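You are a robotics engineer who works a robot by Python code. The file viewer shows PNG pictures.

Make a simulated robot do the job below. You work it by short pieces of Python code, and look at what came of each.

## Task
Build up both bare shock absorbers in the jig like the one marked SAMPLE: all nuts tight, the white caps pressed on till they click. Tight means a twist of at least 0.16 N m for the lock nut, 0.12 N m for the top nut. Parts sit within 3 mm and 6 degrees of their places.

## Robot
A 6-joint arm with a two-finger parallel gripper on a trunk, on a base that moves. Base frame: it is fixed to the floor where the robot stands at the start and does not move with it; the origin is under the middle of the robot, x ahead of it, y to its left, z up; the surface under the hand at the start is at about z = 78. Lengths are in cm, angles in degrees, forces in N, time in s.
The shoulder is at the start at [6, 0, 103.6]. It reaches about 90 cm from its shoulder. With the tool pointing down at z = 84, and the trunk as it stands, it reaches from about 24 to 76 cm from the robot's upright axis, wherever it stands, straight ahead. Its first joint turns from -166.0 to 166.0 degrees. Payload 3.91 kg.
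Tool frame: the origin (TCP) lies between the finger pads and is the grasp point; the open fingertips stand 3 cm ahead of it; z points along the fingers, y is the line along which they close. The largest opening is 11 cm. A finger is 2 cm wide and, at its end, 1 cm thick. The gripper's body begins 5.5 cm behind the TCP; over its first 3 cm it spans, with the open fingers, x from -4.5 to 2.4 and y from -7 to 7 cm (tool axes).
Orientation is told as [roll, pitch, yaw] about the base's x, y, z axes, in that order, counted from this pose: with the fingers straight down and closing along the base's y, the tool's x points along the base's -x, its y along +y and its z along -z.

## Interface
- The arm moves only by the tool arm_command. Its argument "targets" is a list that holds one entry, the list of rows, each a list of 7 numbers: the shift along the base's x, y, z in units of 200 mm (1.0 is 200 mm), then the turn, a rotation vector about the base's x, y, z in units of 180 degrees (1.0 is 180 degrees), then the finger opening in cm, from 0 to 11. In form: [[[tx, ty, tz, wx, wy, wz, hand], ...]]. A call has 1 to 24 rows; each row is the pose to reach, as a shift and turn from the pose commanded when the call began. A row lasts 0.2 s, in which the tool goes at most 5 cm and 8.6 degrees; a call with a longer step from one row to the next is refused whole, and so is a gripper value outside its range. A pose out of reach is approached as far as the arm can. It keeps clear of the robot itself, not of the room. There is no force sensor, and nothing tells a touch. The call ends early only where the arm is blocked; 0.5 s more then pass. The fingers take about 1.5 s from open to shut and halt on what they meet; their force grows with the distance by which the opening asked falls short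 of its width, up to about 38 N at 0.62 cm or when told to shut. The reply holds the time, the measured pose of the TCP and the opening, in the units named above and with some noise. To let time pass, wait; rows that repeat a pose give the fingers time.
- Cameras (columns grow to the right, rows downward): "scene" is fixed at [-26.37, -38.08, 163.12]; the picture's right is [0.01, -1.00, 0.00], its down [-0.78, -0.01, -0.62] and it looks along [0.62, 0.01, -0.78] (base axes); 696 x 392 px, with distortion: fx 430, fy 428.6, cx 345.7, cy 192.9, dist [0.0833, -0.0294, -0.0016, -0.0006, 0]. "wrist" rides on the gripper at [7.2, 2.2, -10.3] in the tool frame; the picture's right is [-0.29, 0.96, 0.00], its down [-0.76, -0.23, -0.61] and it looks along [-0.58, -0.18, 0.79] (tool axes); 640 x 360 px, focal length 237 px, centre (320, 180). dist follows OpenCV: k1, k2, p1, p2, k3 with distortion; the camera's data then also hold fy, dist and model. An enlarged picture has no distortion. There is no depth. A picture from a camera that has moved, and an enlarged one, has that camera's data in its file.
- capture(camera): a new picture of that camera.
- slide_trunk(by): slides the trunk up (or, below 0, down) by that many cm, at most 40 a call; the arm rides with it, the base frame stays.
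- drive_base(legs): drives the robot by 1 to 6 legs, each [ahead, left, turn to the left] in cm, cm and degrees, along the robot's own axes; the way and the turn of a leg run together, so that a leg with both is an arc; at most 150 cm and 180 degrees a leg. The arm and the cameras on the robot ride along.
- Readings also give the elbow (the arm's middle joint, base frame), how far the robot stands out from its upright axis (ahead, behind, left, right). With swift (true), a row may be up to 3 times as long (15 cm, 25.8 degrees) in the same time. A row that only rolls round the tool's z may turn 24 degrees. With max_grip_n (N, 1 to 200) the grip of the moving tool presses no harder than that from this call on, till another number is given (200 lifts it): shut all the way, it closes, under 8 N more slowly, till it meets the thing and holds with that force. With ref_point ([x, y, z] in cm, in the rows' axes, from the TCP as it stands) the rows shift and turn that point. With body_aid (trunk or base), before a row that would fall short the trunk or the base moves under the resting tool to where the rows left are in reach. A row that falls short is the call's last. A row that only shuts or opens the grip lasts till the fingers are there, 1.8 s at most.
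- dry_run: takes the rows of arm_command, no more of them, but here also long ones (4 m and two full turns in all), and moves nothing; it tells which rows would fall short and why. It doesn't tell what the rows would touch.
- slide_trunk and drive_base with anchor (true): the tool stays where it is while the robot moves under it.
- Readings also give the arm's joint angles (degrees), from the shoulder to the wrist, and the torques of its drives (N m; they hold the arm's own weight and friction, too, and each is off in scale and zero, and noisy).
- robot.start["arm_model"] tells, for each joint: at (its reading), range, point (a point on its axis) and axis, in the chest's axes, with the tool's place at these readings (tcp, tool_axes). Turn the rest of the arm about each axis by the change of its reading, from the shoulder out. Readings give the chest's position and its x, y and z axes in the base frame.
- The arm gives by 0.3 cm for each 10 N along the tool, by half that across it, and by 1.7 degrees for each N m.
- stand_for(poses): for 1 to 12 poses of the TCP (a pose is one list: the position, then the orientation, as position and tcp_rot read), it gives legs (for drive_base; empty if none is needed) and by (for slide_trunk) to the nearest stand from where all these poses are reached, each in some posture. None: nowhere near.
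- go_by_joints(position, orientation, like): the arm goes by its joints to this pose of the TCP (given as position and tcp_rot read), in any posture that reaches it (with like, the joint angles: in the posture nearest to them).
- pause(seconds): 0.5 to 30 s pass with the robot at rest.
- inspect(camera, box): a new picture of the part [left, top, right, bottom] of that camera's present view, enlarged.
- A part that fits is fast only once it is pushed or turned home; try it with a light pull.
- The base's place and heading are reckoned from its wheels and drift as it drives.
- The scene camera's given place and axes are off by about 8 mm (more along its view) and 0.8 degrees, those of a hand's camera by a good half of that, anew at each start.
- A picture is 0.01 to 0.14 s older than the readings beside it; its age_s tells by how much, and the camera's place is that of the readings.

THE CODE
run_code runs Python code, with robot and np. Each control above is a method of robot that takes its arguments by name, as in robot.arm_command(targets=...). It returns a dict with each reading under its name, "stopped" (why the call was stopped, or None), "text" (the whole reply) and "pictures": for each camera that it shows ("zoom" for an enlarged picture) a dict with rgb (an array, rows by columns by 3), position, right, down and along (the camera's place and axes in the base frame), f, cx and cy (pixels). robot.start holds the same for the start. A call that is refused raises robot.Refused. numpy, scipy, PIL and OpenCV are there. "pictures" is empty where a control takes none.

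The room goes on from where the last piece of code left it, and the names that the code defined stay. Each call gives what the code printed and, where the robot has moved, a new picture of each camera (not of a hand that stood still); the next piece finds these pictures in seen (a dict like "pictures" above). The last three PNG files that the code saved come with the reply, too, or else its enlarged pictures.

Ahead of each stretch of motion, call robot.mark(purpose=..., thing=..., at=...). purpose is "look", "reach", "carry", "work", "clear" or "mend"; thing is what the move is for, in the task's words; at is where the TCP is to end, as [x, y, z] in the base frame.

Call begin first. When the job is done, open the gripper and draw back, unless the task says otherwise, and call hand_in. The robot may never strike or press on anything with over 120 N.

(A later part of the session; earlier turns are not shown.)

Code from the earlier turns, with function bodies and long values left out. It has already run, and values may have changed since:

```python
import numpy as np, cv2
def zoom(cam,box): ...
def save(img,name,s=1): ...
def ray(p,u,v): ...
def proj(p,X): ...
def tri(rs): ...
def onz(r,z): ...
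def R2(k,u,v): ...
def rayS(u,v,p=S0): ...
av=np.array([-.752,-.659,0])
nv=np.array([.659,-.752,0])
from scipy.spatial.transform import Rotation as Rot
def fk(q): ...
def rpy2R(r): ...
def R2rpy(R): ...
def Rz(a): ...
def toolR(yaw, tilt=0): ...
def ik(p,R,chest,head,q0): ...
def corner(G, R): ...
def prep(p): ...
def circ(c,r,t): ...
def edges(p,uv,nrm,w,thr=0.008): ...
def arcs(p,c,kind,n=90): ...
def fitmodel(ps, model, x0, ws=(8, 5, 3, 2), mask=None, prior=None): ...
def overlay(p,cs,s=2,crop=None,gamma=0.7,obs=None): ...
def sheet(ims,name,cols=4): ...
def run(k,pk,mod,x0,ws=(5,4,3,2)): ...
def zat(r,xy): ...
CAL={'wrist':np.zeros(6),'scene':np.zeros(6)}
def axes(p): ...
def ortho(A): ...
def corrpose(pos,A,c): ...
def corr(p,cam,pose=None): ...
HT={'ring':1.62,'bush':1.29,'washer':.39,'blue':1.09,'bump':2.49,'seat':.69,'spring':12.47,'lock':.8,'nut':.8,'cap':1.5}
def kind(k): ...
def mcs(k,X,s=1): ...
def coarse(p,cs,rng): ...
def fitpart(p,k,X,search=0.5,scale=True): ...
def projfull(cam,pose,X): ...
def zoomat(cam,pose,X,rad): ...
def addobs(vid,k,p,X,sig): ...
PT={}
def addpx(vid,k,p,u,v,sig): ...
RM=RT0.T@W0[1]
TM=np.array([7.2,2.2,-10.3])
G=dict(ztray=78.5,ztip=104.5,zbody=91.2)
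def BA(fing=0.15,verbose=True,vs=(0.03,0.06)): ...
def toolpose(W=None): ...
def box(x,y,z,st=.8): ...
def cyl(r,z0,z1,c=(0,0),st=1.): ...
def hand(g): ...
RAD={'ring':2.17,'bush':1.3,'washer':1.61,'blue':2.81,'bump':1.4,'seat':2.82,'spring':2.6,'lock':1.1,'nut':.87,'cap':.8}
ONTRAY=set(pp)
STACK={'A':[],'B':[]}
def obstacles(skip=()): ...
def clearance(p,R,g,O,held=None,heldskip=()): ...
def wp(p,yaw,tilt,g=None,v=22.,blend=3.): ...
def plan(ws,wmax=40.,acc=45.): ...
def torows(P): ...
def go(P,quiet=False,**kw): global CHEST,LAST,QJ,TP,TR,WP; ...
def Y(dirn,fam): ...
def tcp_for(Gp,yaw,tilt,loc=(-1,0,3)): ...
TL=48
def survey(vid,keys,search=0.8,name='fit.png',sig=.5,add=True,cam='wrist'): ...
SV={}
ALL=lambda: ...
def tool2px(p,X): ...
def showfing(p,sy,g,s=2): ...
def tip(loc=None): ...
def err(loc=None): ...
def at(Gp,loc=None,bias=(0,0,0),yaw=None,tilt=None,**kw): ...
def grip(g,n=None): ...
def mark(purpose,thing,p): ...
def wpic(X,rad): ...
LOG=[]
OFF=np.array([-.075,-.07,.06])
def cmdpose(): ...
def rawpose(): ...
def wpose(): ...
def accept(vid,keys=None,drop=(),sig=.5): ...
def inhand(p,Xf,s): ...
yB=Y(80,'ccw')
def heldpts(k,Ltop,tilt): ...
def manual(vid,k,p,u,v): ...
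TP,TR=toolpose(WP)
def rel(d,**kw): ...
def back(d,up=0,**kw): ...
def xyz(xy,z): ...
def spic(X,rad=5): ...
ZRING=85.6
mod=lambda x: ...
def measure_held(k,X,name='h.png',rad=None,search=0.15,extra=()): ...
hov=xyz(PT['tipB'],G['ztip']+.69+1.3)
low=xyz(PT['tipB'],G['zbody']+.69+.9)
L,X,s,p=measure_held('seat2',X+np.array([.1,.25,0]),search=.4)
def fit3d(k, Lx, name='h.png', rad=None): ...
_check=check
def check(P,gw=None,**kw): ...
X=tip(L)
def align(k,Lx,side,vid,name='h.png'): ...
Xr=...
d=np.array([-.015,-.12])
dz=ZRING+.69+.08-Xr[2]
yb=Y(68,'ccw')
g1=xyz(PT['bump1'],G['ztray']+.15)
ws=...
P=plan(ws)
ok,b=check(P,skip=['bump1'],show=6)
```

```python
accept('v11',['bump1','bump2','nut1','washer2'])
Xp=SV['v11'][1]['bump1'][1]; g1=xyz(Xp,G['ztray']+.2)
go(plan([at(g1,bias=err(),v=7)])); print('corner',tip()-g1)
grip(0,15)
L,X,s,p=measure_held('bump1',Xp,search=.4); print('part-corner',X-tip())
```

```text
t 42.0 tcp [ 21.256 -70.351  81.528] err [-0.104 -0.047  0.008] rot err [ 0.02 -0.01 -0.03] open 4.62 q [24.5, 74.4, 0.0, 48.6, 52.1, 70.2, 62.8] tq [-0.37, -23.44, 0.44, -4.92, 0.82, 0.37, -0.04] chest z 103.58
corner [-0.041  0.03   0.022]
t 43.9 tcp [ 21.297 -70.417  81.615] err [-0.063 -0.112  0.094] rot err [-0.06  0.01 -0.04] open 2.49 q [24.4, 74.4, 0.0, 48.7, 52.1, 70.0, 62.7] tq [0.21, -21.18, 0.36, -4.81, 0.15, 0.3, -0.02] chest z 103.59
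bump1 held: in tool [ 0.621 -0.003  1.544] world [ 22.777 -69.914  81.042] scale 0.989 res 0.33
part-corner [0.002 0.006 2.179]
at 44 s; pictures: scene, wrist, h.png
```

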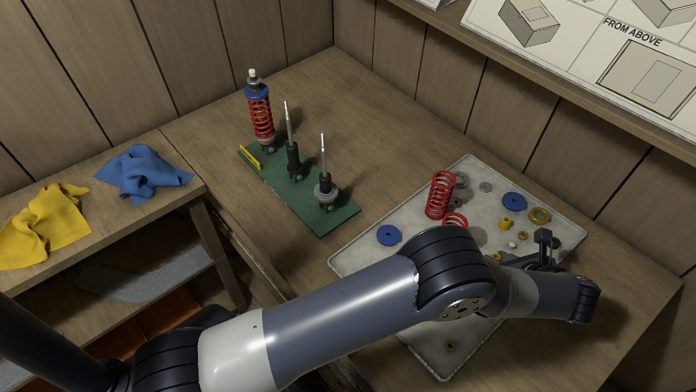

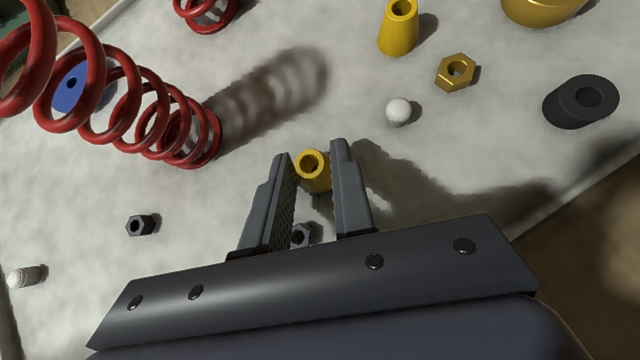

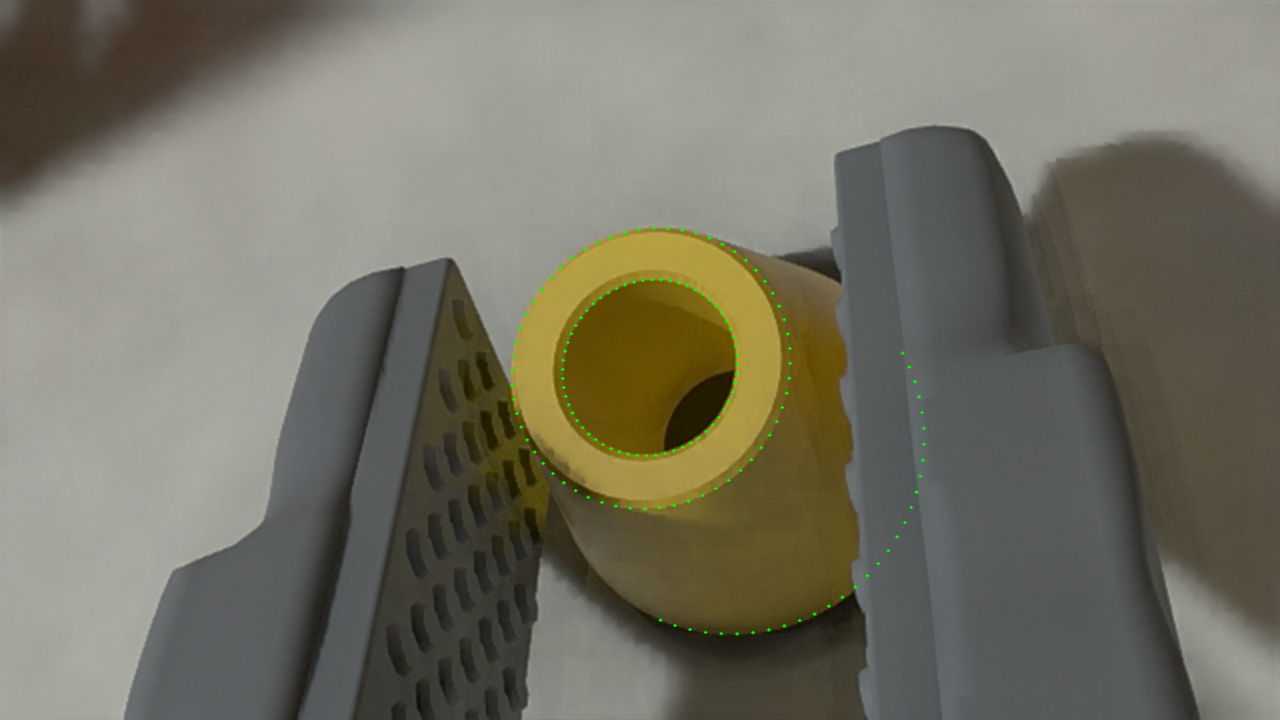

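```python
def fwd(yaw): return Rz(yaw)@np.array([-1.,0,0])
def prehover(side,h,yaw,short=3.,gap=.9): return xyz(PT['tip'+side],G['ztip']+h+gap)-short*fwd(yaw)
ph=prehover('B',2.49,yB)
ws=[at(X+[0,0,6],L,v=14,blend=4),at(xyz(PT['spring2']+3*av,100),L,yaw=yb+4,blend=10),at(ph+[0,0,.5]-3*fwd(yB),L,yaw=yB,blend=3),at(ph,L,yaw=yB,bias=OFF,v=12)]
P=plan(ws); ok,b=check(P,gw=2.5,skip=['bump1'],held=heldpts('bump1',L,TL),show=6)
def look_rod(k,Lx,side,vid,name='h.png',scale=True):
    X=tip(Lx); p=wpic((X+PT['tip'+side])/2,2.6)
    Xr,sr,rr=fitpart(p,k,X,search=.1,scale=scale)
    survey(vid,['tip'+side],search=.22,name=None); pt,Xt,st,rt=SV[vid][1]['tip'+side]
    print('held shift',Xr-X,'scale',round(sr,3),round(rr,2),'tip',Xt,'tip-held',Xt-Xr)
    save(overlay(p,mcs(k,Xr,sr)+mcs('tip',Xt,st),2),name); return Xr,Xt
if ok and min(b.values())>.45:
    mark('carry','yellow bump stop',at(xyz(PT['tipB'],G['zbody']+2.5),L,yaw=yB)['p']); go(P); ONTRAY.discard('bump1')
    Xr,Xt=look_rod('bump1',L,'B','v12')
```

```text
16 rows; ik ok True q end [-8. 20.  0. 95. 54. 61. 82.] min j4 48.0 min j6 61.0 j7 63.0 82.0 max dq 6.0
  clear: [(('held', 'tray'), np.float64(0.7)), (('fing', 'tray'), np.float64(1.0)), (('held', 'rodB'), np.float64(1.2)), (('held', 'spring2'), np.float64(2.2)), (('fing', 'spring2'), np.float64(2.3)), (('fing', 'rodB'), np.float64(2.7))]
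t 48.3 tcp [ 32.136 -34.635 108.52 ] err [-0.042 -0.067 -0.025] rot err [-0.06 -0.06 -0.04] open 2.49 q [-7.9, 19.7, 0.0, 94.8, 54.2, 60.7, 81.9] tq [-0.38, -12.32, 0.46, -6.29, 0.68, 0.23, 0.02] chest z 103.45
  tipB [0.03  0.045 0.   ] 0.994 0.17
held shift [ 0.002 -0.     0.   ] scale 0.99 0.41 tip [ 36.055 -32.26  104.643] tip-held [ 2.573  1.576 -3.305]
at 48 s; pictures: scene, wrist, h.png
```

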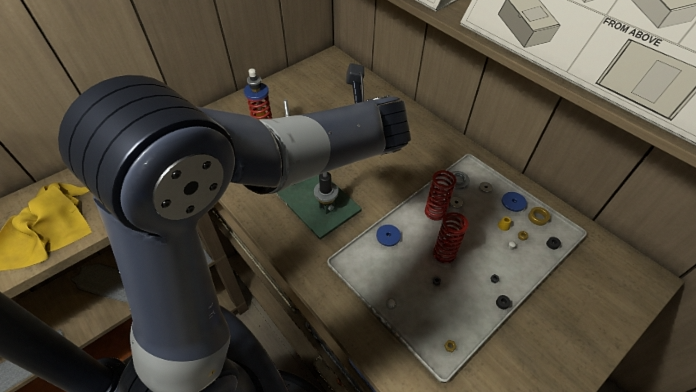

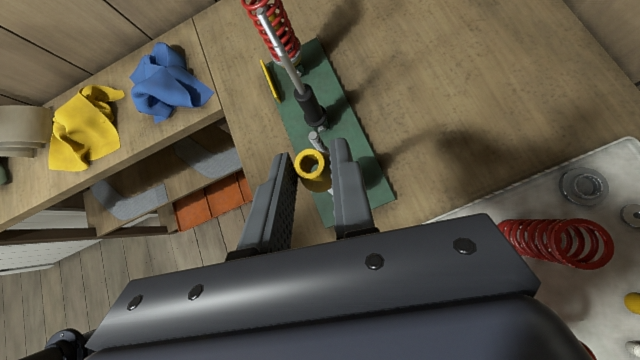

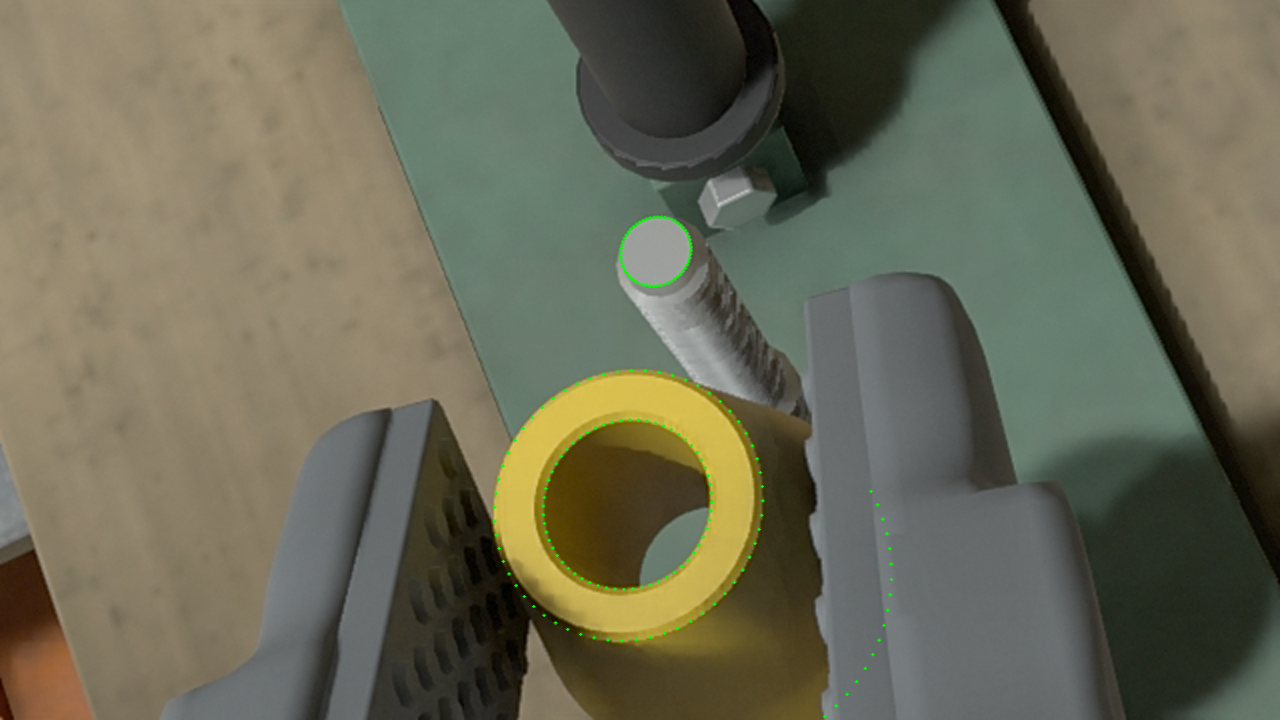

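```python
accept('v12')
d=(Xt-Xr)[:2]
go(plan([rel([*d,-.15],v=8,blend=.25),rel([*d,-1.3],v=3,blend=.3),rel([*d,-3.4],v=5)]))
Xr,Xt=look_rod('bump1',L,'B','v13')
```

```text
t 50.0 tcp [ 34.636 -33.023 105.233] err [-0.115 -0.031  0.088] rot err [-0.04 -0.06 -0.06] open 2.49 q [-12.1, 23.7, 0.0, 95.8, 57.4, 54.9, 79.5] tq [-0.46, -13.01, 0.39, -5.76, 0.7, 0.12, -0.01] chest z 103.45
  tipB [ 0.082 -0.033  0.   ] 0.996 0.22
held shift [ 0.002 -0.002  0.   ] scale 0.989 0.35 tip [ 36.107 -32.338 104.643] tip-held [ 0.125 -0.112 -0.019]
at 50 s; pictures: scene, wrist, h.png
```

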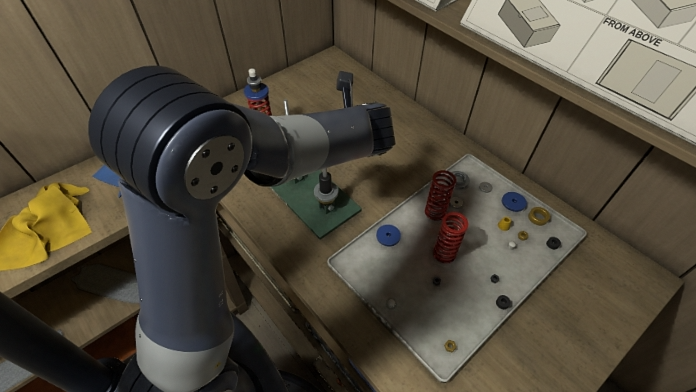

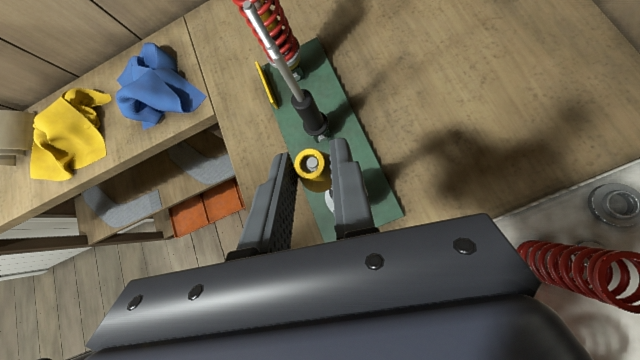

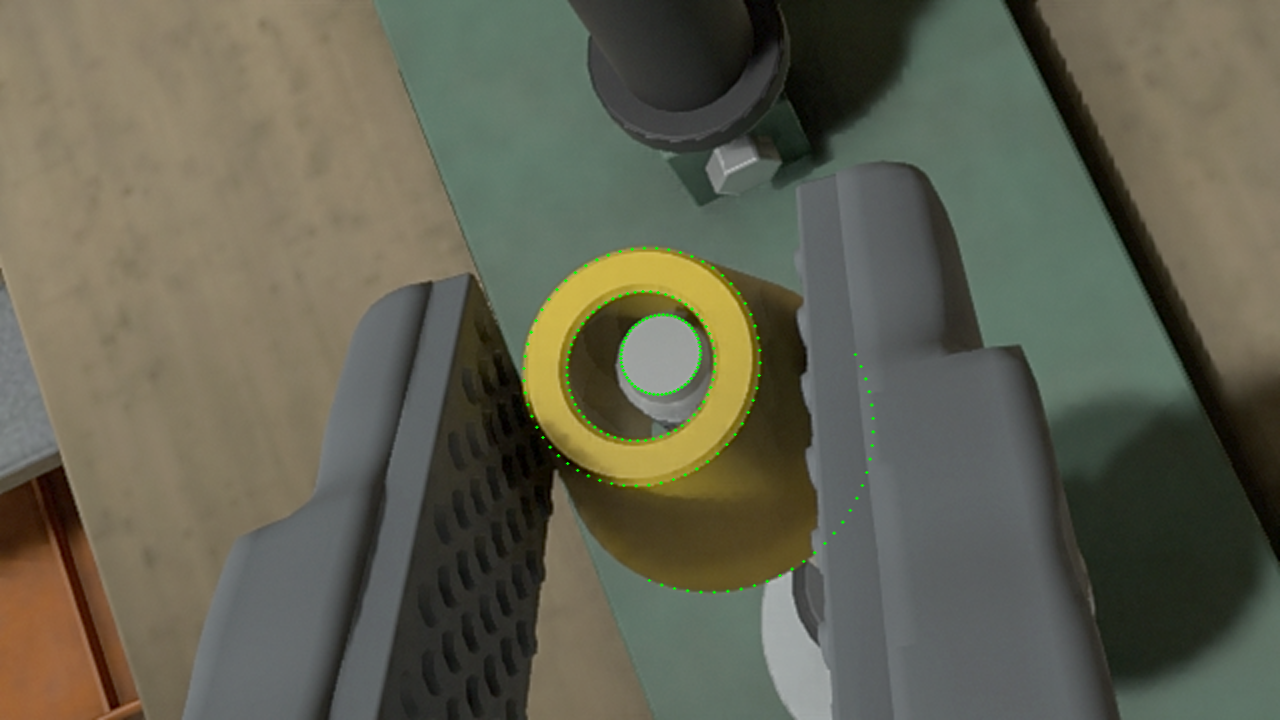

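```python
for l in LOG: print(l[0],l[1].round(1),(l[4]-OFF).round(2),l[5].round(2))
tmap={'v6':17.4,'v7':19.1,'v10':34.8,'v12':48.3,'v13':50.0}
for v,t in tmap.items():
    l=[l for l in LOG if abs(l[0]-t)<.06][0]; p,Xf,s,_=SV[v][1]['tipB']; c=(Xf-p['position'])@axes(p)
    out=[]
    for w in (0,.5,1):
        Rb=Rot.from_rotvec(np.radians(w*l[5])).as_matrix()@toolR(l[2],l[3]); pb=l[1]+OFF+w*(l[4]-OFF)
        pos,A=corrpose(pb+Rb@TM,Rb@RM,CAL['wrist']); out.append((pos+A@c/s).round(2))
    print(v,*out)
```

```text
13.2 [  8.6 -62.5  81.5] [-0.02 -0.02 -0.1 ] [-0.03 -0.14  0.18]
17.4 [ 34.4 -33.1 108.8] [ 0.    0.05 -0.06] [ 0.13  0.09 -0.09]
19.1 [ 34.7 -33.   95.2] [ 0.14  0.09 -0.12] [ 0.1   0.07 -0.08]
21.2 [ 34.7 -33.1  86.9] [-0.05  0.06  0.13] [ 0.13 -0.08 -0.01]
22.1 [ 34.7 -33.1  86.9] [0.   0.01 0.05] [ 0.17 -0.    0.06]
26.2 [ 29.3 -67.   84.9] [ 0.1 -0.1 -0.1] [ 0.02 -0.09 -0.12]
27.3 [ 29.2 -66.8  81.4] [ 0.05  0.01 -0.16] [ 0.05  0.   -0.07]
28.9 [ 29.2 -66.8  81.4] [ 0.18 -0.03  0.  ] [ 0.29  0.18 -0.1 ]
29.9 [ 29.2 -66.8  83.9] [-0.04 -0.02  0.  ] [ 0.23  0.08 -0.06]
34.8 [ 34.5 -33.2  95.2] [ 0.08  0.06 -0.  ] [-0.06  0.07  0.23]
36.8 [ 34.5 -33.3  88.5] [-0.05 -0.06 -0.04] [-0.07 -0.08  0.12]
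37.3 [ 34.5 -33.3  88.5] [ 0.05  0.01 -0.1 ] [-0.23 -0.07  0.1 ]
40.9 [ 21.3 -70.3  85.4] [ 0.04 -0.02 -0.21] [ 0.11  0.13 -0.07]
42.0 [ 21.4 -70.3  81.5] [-0.08  0.07 -0.15] [ 0.06 -0.03 -0.09]
43.9 [ 21.4 -70.3  81.5] [ 0.03 -0.12  0.1 ] [-0.16  0.03 -0.1 ]
48.3 [ 32.2 -34.6 108.5] [ 0.09  0.01 -0.24] [-0.17 -0.16 -0.11]
50.0 [ 34.8 -33.  105.1] [-0.11  0.11  0.08] [-0.12 -0.17 -0.17]
v6 [ 35.98 -32.5  105.53] [ 35.98 -32.48 105.5 ] [ 35.98 -32.45 105.47]
v7 [ 36.   -32.32 104.69] [ 36.07 -32.28 104.63] [ 36.15 -32.25 104.57]
v10 [ 36.02 -32.39 104.59] [ 36.06 -32.35 104.58] [ 36.11 -32.31 104.58]
v12 [ 36.04 -32.22 104.63] [ 36.1  -32.23 104.51] [ 36.15 -32.23 104.39]
v13 [ 36.15 -32.36 104.57] [ 36.1  -32.31 104.61] [ 36.04 -32.25 104.65]
at 50 s; pictures: none, as the robot has not moved
```

```python
WR=.55; accept('v13')
d=np.array([.11,-.11])
go(plan([rel([*d,-.6],v=4,blend=.3),rel([*d,-2.6],v=4,blend=.3),rel([*(d+[-.02,-.03]),-9.7],v=8,blend=.3),rel([*(d+[-.02,-.03]),-10.65],v=3)]))
Xf,s,p=fit3d('bump1',L,rad=2.6); print(tip(L))
```

```text
t 52.4 tcp [ 34.755 -33.224  94.593] err [-0.086 -0.093  0.098] rot err [-0.02 -0.21 -0.1 ] open 2.49 q [-11.9, 35.9, 0.0, 100.7, 70.0, 47.4, 59.5] tq [0.15, -11.75, 0.46, -2.98, 0.0, 0.03, -0.11] chest z 103.46
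bump1 shift in hand [0.02  0.002 0.   ] scale 0.996 res 0.38
[ 36.101 -32.426  94.026]
at 52 s; pictures: scene, wrist, h.png
```

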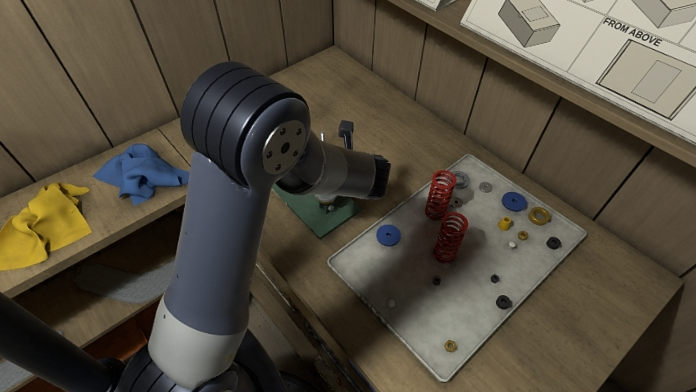

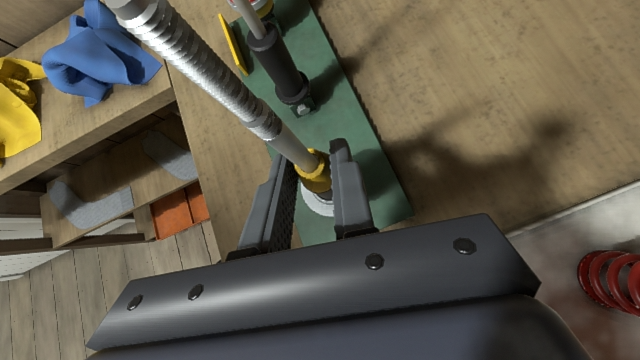

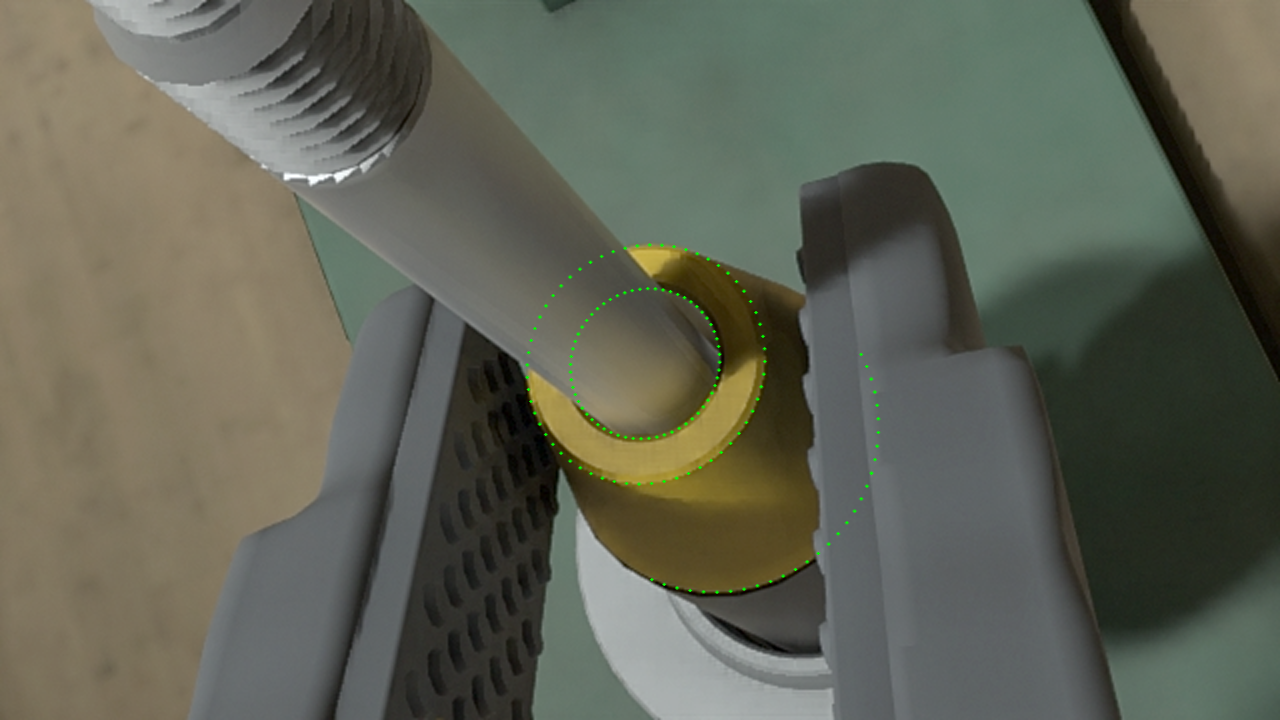

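```python
mark('clear','yellow bump stop',back(5,3)['p'])
grip(4.2); STACK['B']=[(2.8,86.3),(1.75,87),(1.4,94)]
g1=xyz(PT['spring2'],G['ztray']+12.47-3.0)
ws=[back(5,2,g=6,blend=4),at(g1+[0,0,8]+2*fwd(yB)-3*nv,yaw=yB,g=7,blend=6),at(g1+[0,0,3.8],yaw=yB,bias=OFF,v=15)]
P=plan(ws); ok,b=check(P,show=6)
if ok and min(b.values())>.4:
    mark('reach','red spring',tcp_for(g1,yB,TL)); go(P)
    survey('v14',['spring2','blue1','washer2','spring1'],search=.3)
    ps=spic(xyz(PT['tipB'],92)); save(overlay(ps,mcs('bump',xyz(PT['tipB'],93.95)),2),'h2.png')
```

```text
t 53.0 tcp [ 34.728 -33.204  94.524] err [-0.113 -0.072  0.029] rot err [-0.02  0.14 -0.15] open 4.18 q [-12.0, 36.1, 0.0, 100.5, 69.4, 47.3, 60.3] tq [-0.79, -15.11, 0.37, -4.36, 0.47, 0.38, 0.02] chest z 103.44
11 rows; ik ok True q end [19. 53.  0. 67. 49. 77. 62.] min j4 67.0 min j6 47.0 j7 60.0 63.0 max dq 7.0
  clear: [(('fing', 'stackB'), np.float64(0.7)), (('fing', 'bodyB'), np.float64(1.0)), (('fing', 'spring2'), np.float64(1.1)), (('fing', 'rodB'), np.float64(1.6)), (('cam', 'rodB'), np.float64(3.9)), (('body', 'rodB'), np.float64(4.2))]
t 56.4 tcp [ 23.145 -60.079  94.564] err [-0.101  0.04   0.047] rot err [-0.08 -0.1   0.03] open 6.95 q [19.1, 53.0, 0.0, 67.1, 49.2, 76.5, 61.1] tq [-0.68, -20.06, 0.44, -5.16, 0.78, 0.39, -0.03] chest z 103.53
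  spring2 [ 0.092 -0.148  0.   ] 0.979 0.22
  blue1 [-0.02  -0.137  0.   ] 0.988 0.22
  washer2 [-0.095 -0.09   0.   ] 0.987 0.22
  spring1 [-0.116 -0.195  0.   ] 0.978 0.2
at 56 s; pictures: scene, wrist, fit.png, h2.png
```

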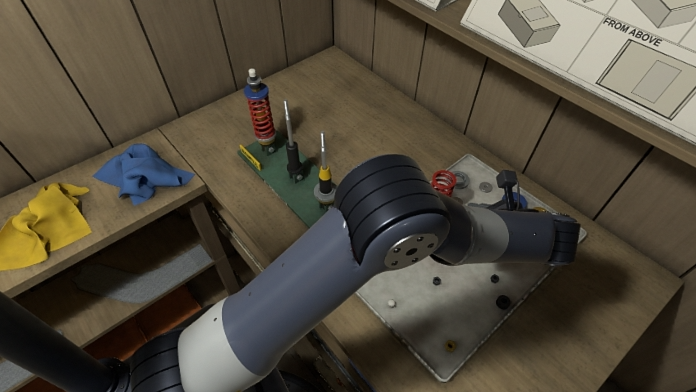

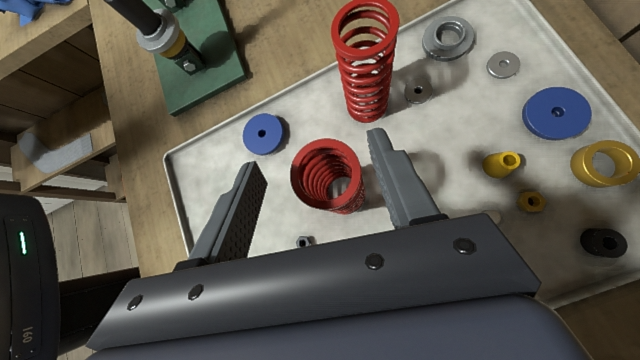

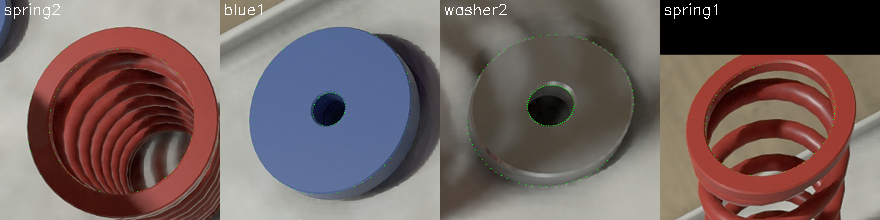

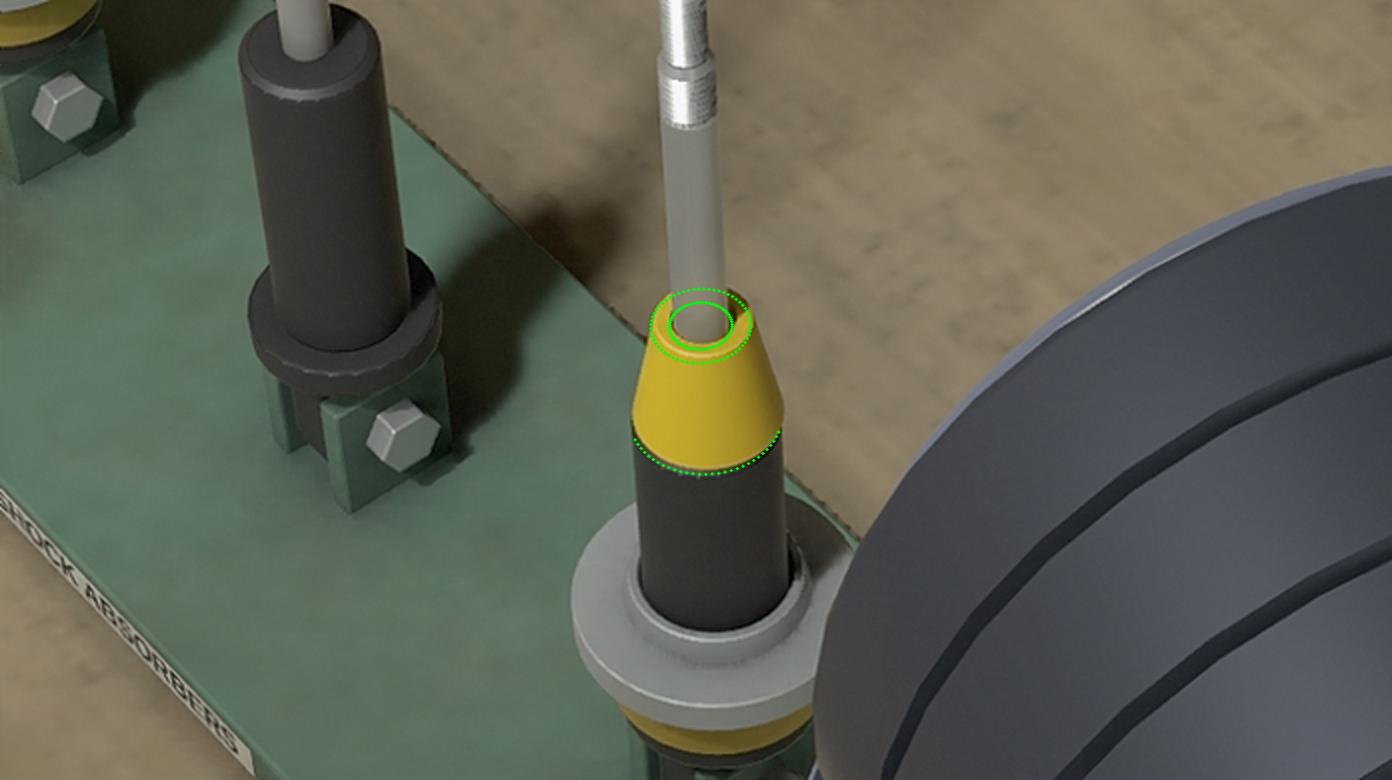

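```python
accept('v14',['blue1','washer2'])
p,Xf,s,_=SV['v14'][1]['spring2']; Xp=p['position']+(Xf-p['position'])/(s/.989); print(Xp)
g1=xyz(Xp,Xp[2]-3.0)
go(plan([at(g1,bias=OFF,v=8)])); print('corner',tip()-g1)
grip(0,15)
L,X,s,p=measure_held('spring2',Xp,search=.3); print('part-corner',X-tip())
```

```text
[ 24.625 -59.498  90.867]
t 57.6 tcp [ 23.292 -60.273  90.66 ] err [-0.066 -0.048  0.102] rot err [-0.07 -0.09  0.03] open 6.95 q [19.1, 57.4, 0.0, 66.9, 50.0, 73.8, 57.9] tq [-0.5, -20.07, 0.5, -5.11, 0.77, 0.42, -0.04] chest z 103.53
corner [0.013 0.019 0.044]
t 59.1 tcp [ 23.285 -60.306  90.568] err [-0.073 -0.081  0.011] rot err [0.11 0.03 0.08] open 5.03 q [19.0, 57.5, 0.0, 66.5, 49.8, 74.1, 58.5] tq [-0.69, -20.48, 0.31, -5.45, 0.86, 0.43, -0.01] chest z 103.53
spring2 held: in tool [ 1.28  -0.033  0.976] world [ 24.628 -59.469  90.867] scale 0.999 res 0.6
part-corner [0.003 0.033 3.048]
at 59 s; pictures: scene, wrist, h.png
```

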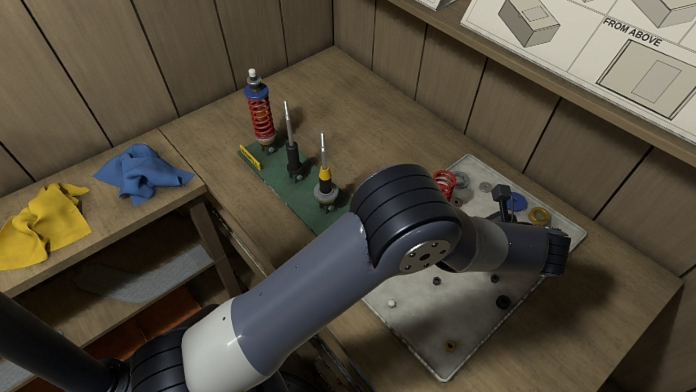

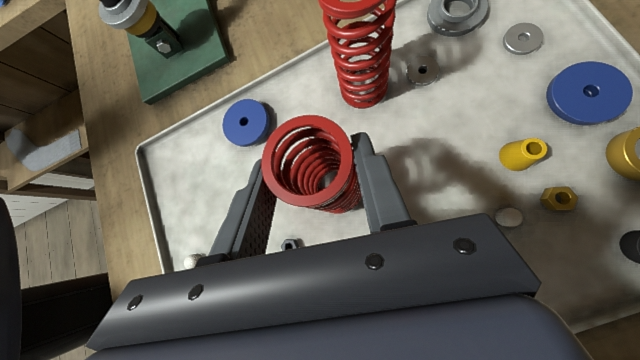

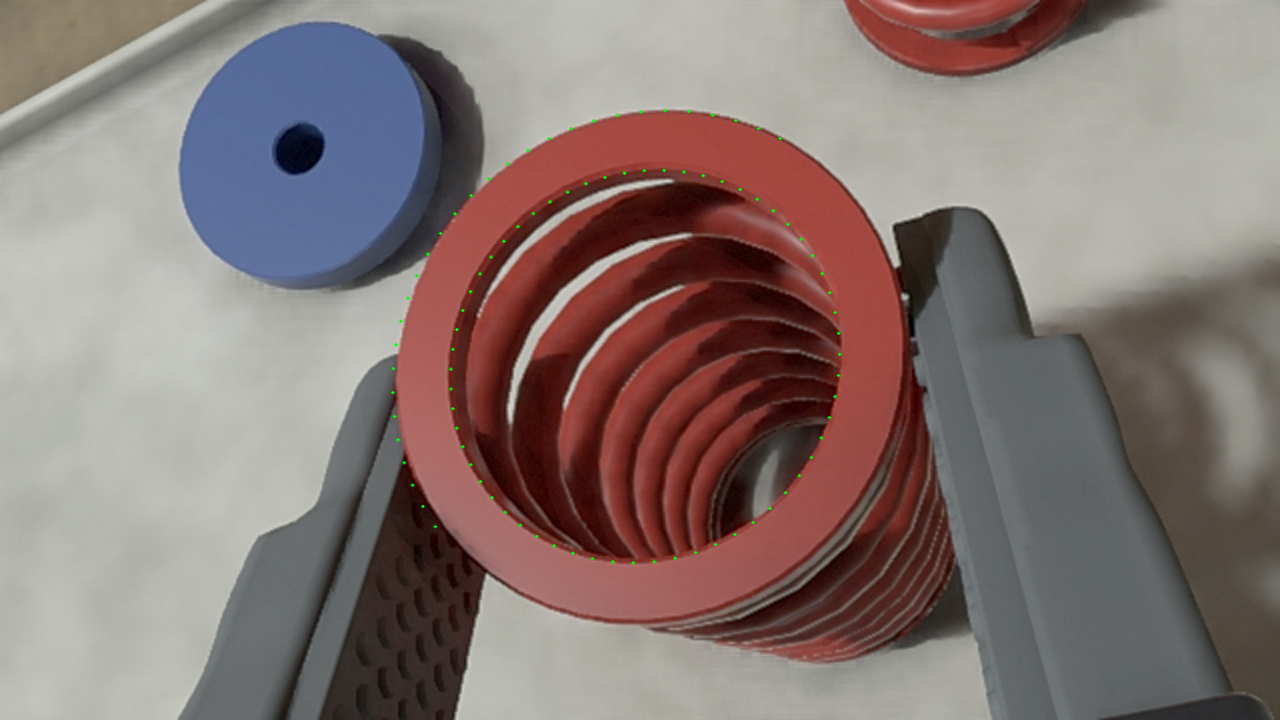

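```python
HS=X[2]-G['ztray']; HT['spring']=HS; print(HS)
def fit_bottom(Lx,name=None):
    Xb=tip(Lx)-[0,0,HS]; p=wpic(tip(Lx)-[0,0,4],3.4)
    mod=lambda x:[((x[0],x[1],Xb[2]+.02),2.55,(-55,25)),((x[0],x[1],Xb[2]+.05),1.92,(150,215))]
    x,res,_=fitmodel(p,mod,Xb[:2],ws=(4,3,2)); print('bottom - top',x-Xb[:2],round(res,2))
    if name: save(overlay(p,mod(x)+mcs('spring',tip(Lx)),2),name)
    return xyz(x,Xb[2])
Xb0=fit_bottom(L,'h0.png'); Lb0=TR.T@(Xb0-TP)
hov=xyz(PT['tipB'],G['ztip']+HS+1.2); low=xyz(PT['tipB']+[.03,-.02,0],95+HS)
ws=[at(X+[0,0,7],L,v=16,blend=5),at(hov+[0,0,1.5]-6*fwd(yB)+3*nv,L,blend=5),at(hov+[0,0,.6],L,bias=OFF,v=12,blend=1.2),at(low,L,bias=OFF,v=11)]
P=plan(ws,acc=35); ok,b=check(P,gw=5.05,skip=['spring2'],held=heldpts('spring2',L,TL),show=6)
if ok and min(b.values())>.4:
    mark('carry','red spring',at(xyz(PT['tipB'],86.3+HS),L)['p']); go(P); ONTRAY.discard('spring2')
    Xr,Xt=look_rod('spring2',L,'B','v15'); Xb=fit_bottom(L,'h2.png'); print('bottom shift in hand',Xb-tip(Lb0))
    ps=spic(xyz(PT['tipB'],94)); save(overlay(ps,[((*PT['tipB'][:2],95),2.55,'near')],2),'h3.png')
```

```text
12.310354406873486
bottom - top [-0.015  0.064] 0.32
20 rows; ik ok True q end [-12.  23.   0.  94.  55.  57.  83.] min j4 66.0 min j6 57.0 j7 58.0 99.0 max dq 5.0
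  clear: [(('held', 'tray'), np.float64(0.6)), (('held', 'stackB'), np.float64(1.4)), (('fing', 'rodB'), np.float64(2.0)), (('held', 'rodB'), np.float64(2.0)), (('held', 'bodyB'), np.float64(3.7)), (('held', 'nut1'), np.float64(4.2))]
t 63.5 tcp [ 34.705 -33.061 106.983] err [-0.081  0.029  0.031] rot err [ 0.05  0.09 -0.01] open 5.03 q [-12.2, 22.3, 0.0, 94.1, 55.5, 56.8, 82.7] tq [-0.87, -13.33, 0.42, -6.82, 1.11, 0.14, -0.03] chest z 103.53
  tipB [ 0.03  -0.102  0.   ] 1.0 0.2
held shift [ 0.036 -0.018  0.   ] scale 0.992 0.22 tip [ 36.054 -32.407 104.643] tip-held [-0.031 -0.163 -2.636]
bottom - top [-0.021  0.015] 0.39
bottom shift in hand [ 0.009 -0.037  0.   ]
at 63 s; pictures: scene, wrist, h.png, h2.png, h3.png
```

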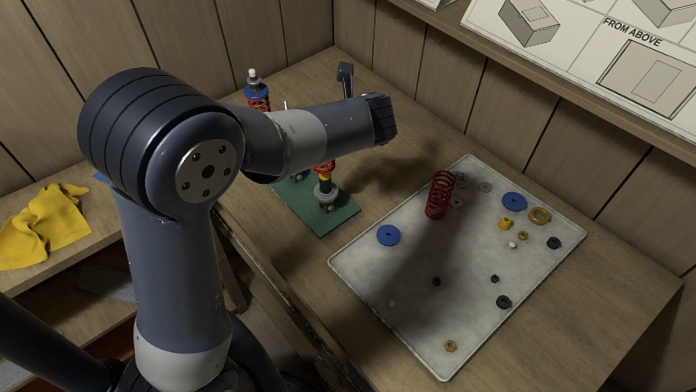

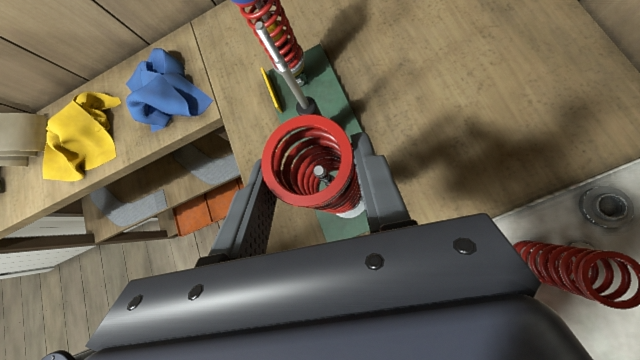

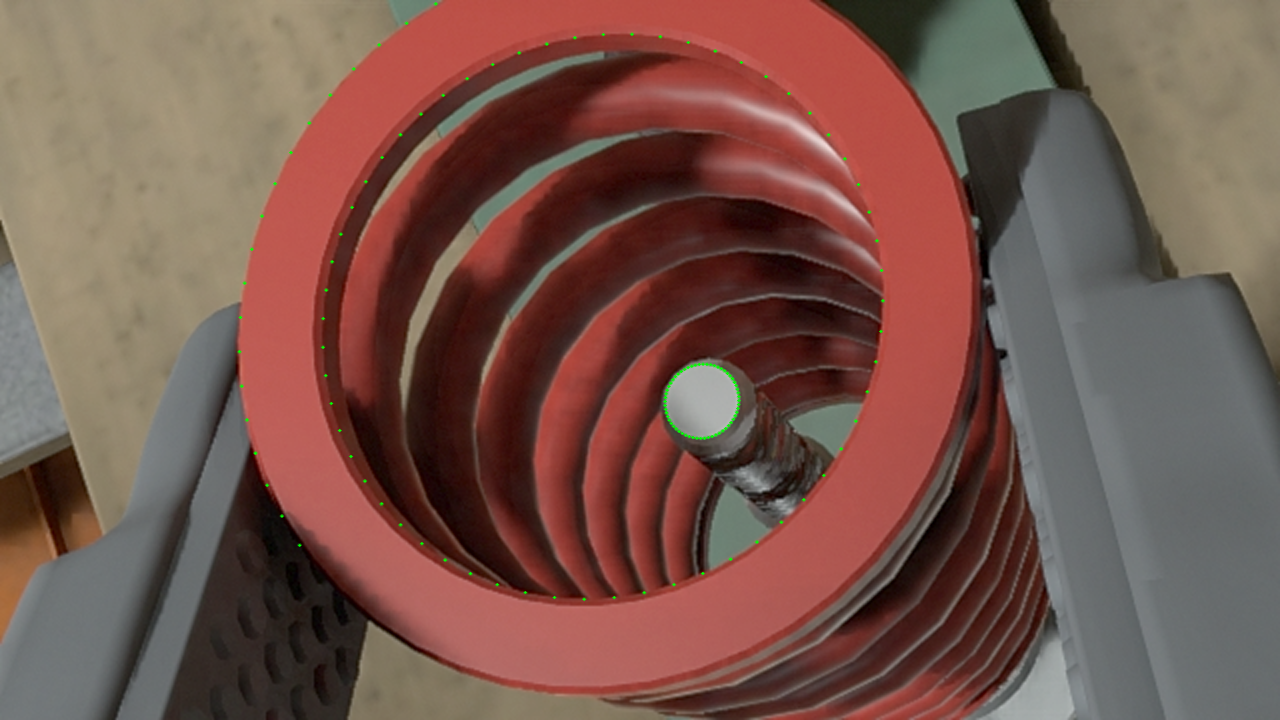

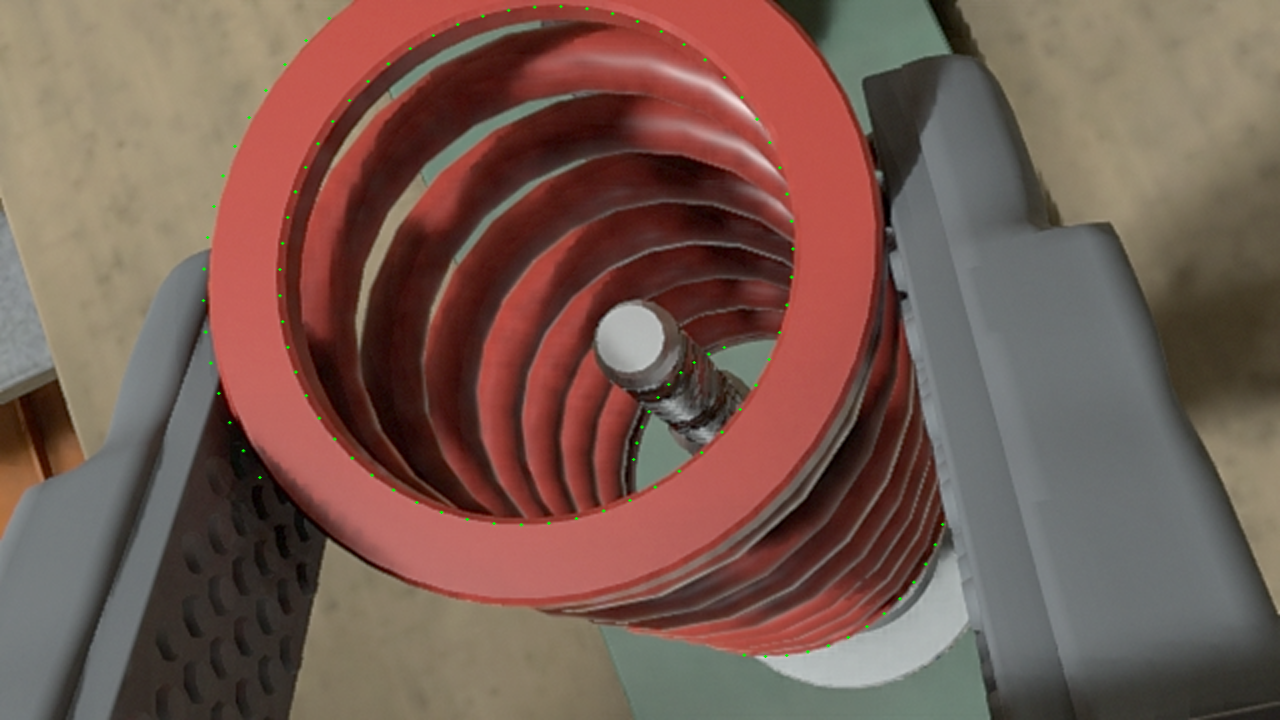

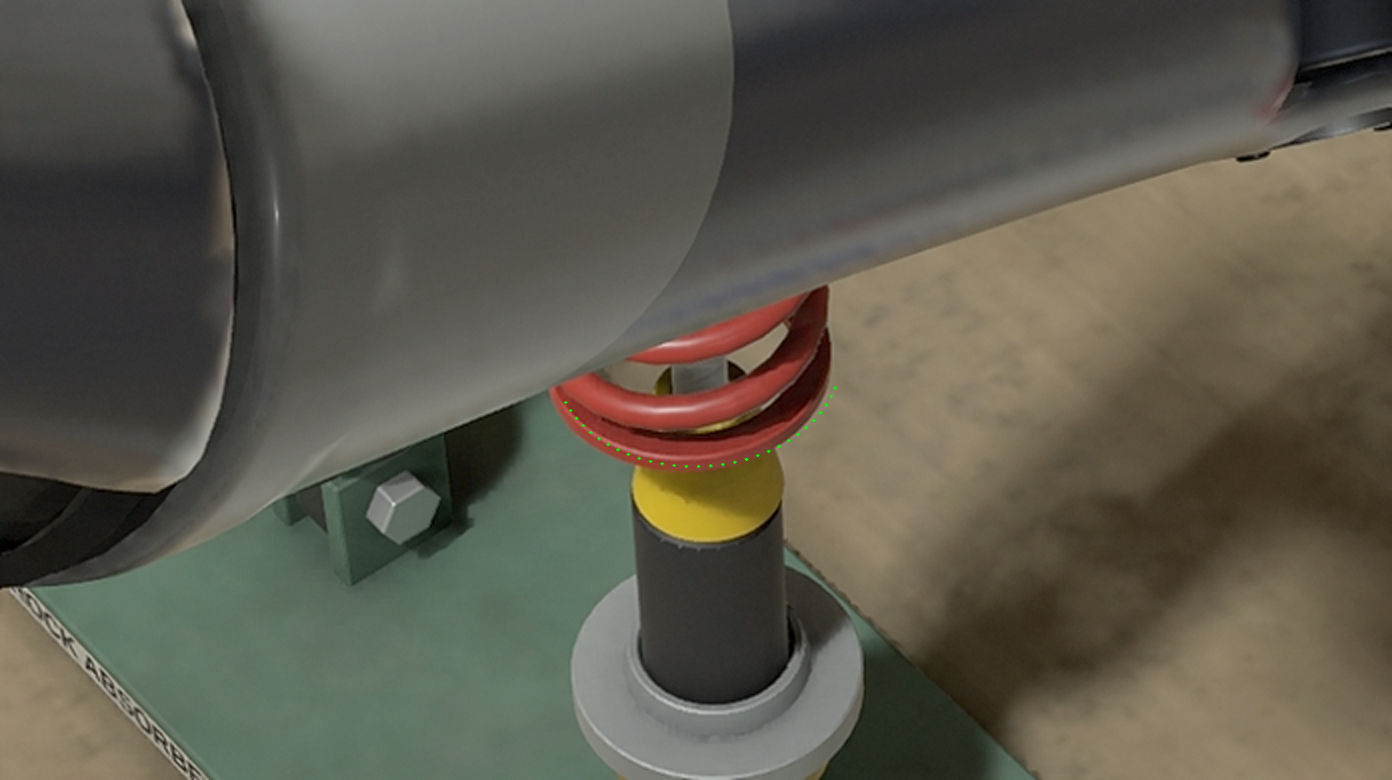

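```python
accept('v15'); L=TR.T@(Xr-TP)
d=np.array([-.02,-.16]); dz=86.3+HS+.1-Xr[2]; print(dz)
go(plan([rel([*d,-1],v=6,blend=.4),rel([*d,dz+1.4],v=9,blend=.3),rel([*d,dz],v=2.5)]))
Xr,Xt=look_rod('spring2',L,'B','v16')
ps=spic(xyz(PT['tipB'],88)); save(overlay(ps,[((*PT['tipB'][:2],86.3),2.55,'near')],2),'h3.png')
```

```text
-8.569208006811493
t 65.3 tcp [ 34.709 -33.302  98.524] err [-0.058 -0.052  0.141] rot err [-0.   -0.09  0.08] open 5.03 q [-11.8, 31.2, 0.0, 99.1, 64.5, 50.2, 67.5] tq [-0.65, -11.62, 0.43, -4.12, 0.23, 0.0, -0.02] chest z 103.54
  tipB [ 0.058 -0.092  0.   ] 0.977 0.23
held shift [0.003 0.003 0.   ] scale 0.991 0.27 tip [ 36.082 -32.397 104.643] tip-held [-0.007  0.082  5.819]
at 65 s; pictures: scene, wrist, h.png, h3.png
```

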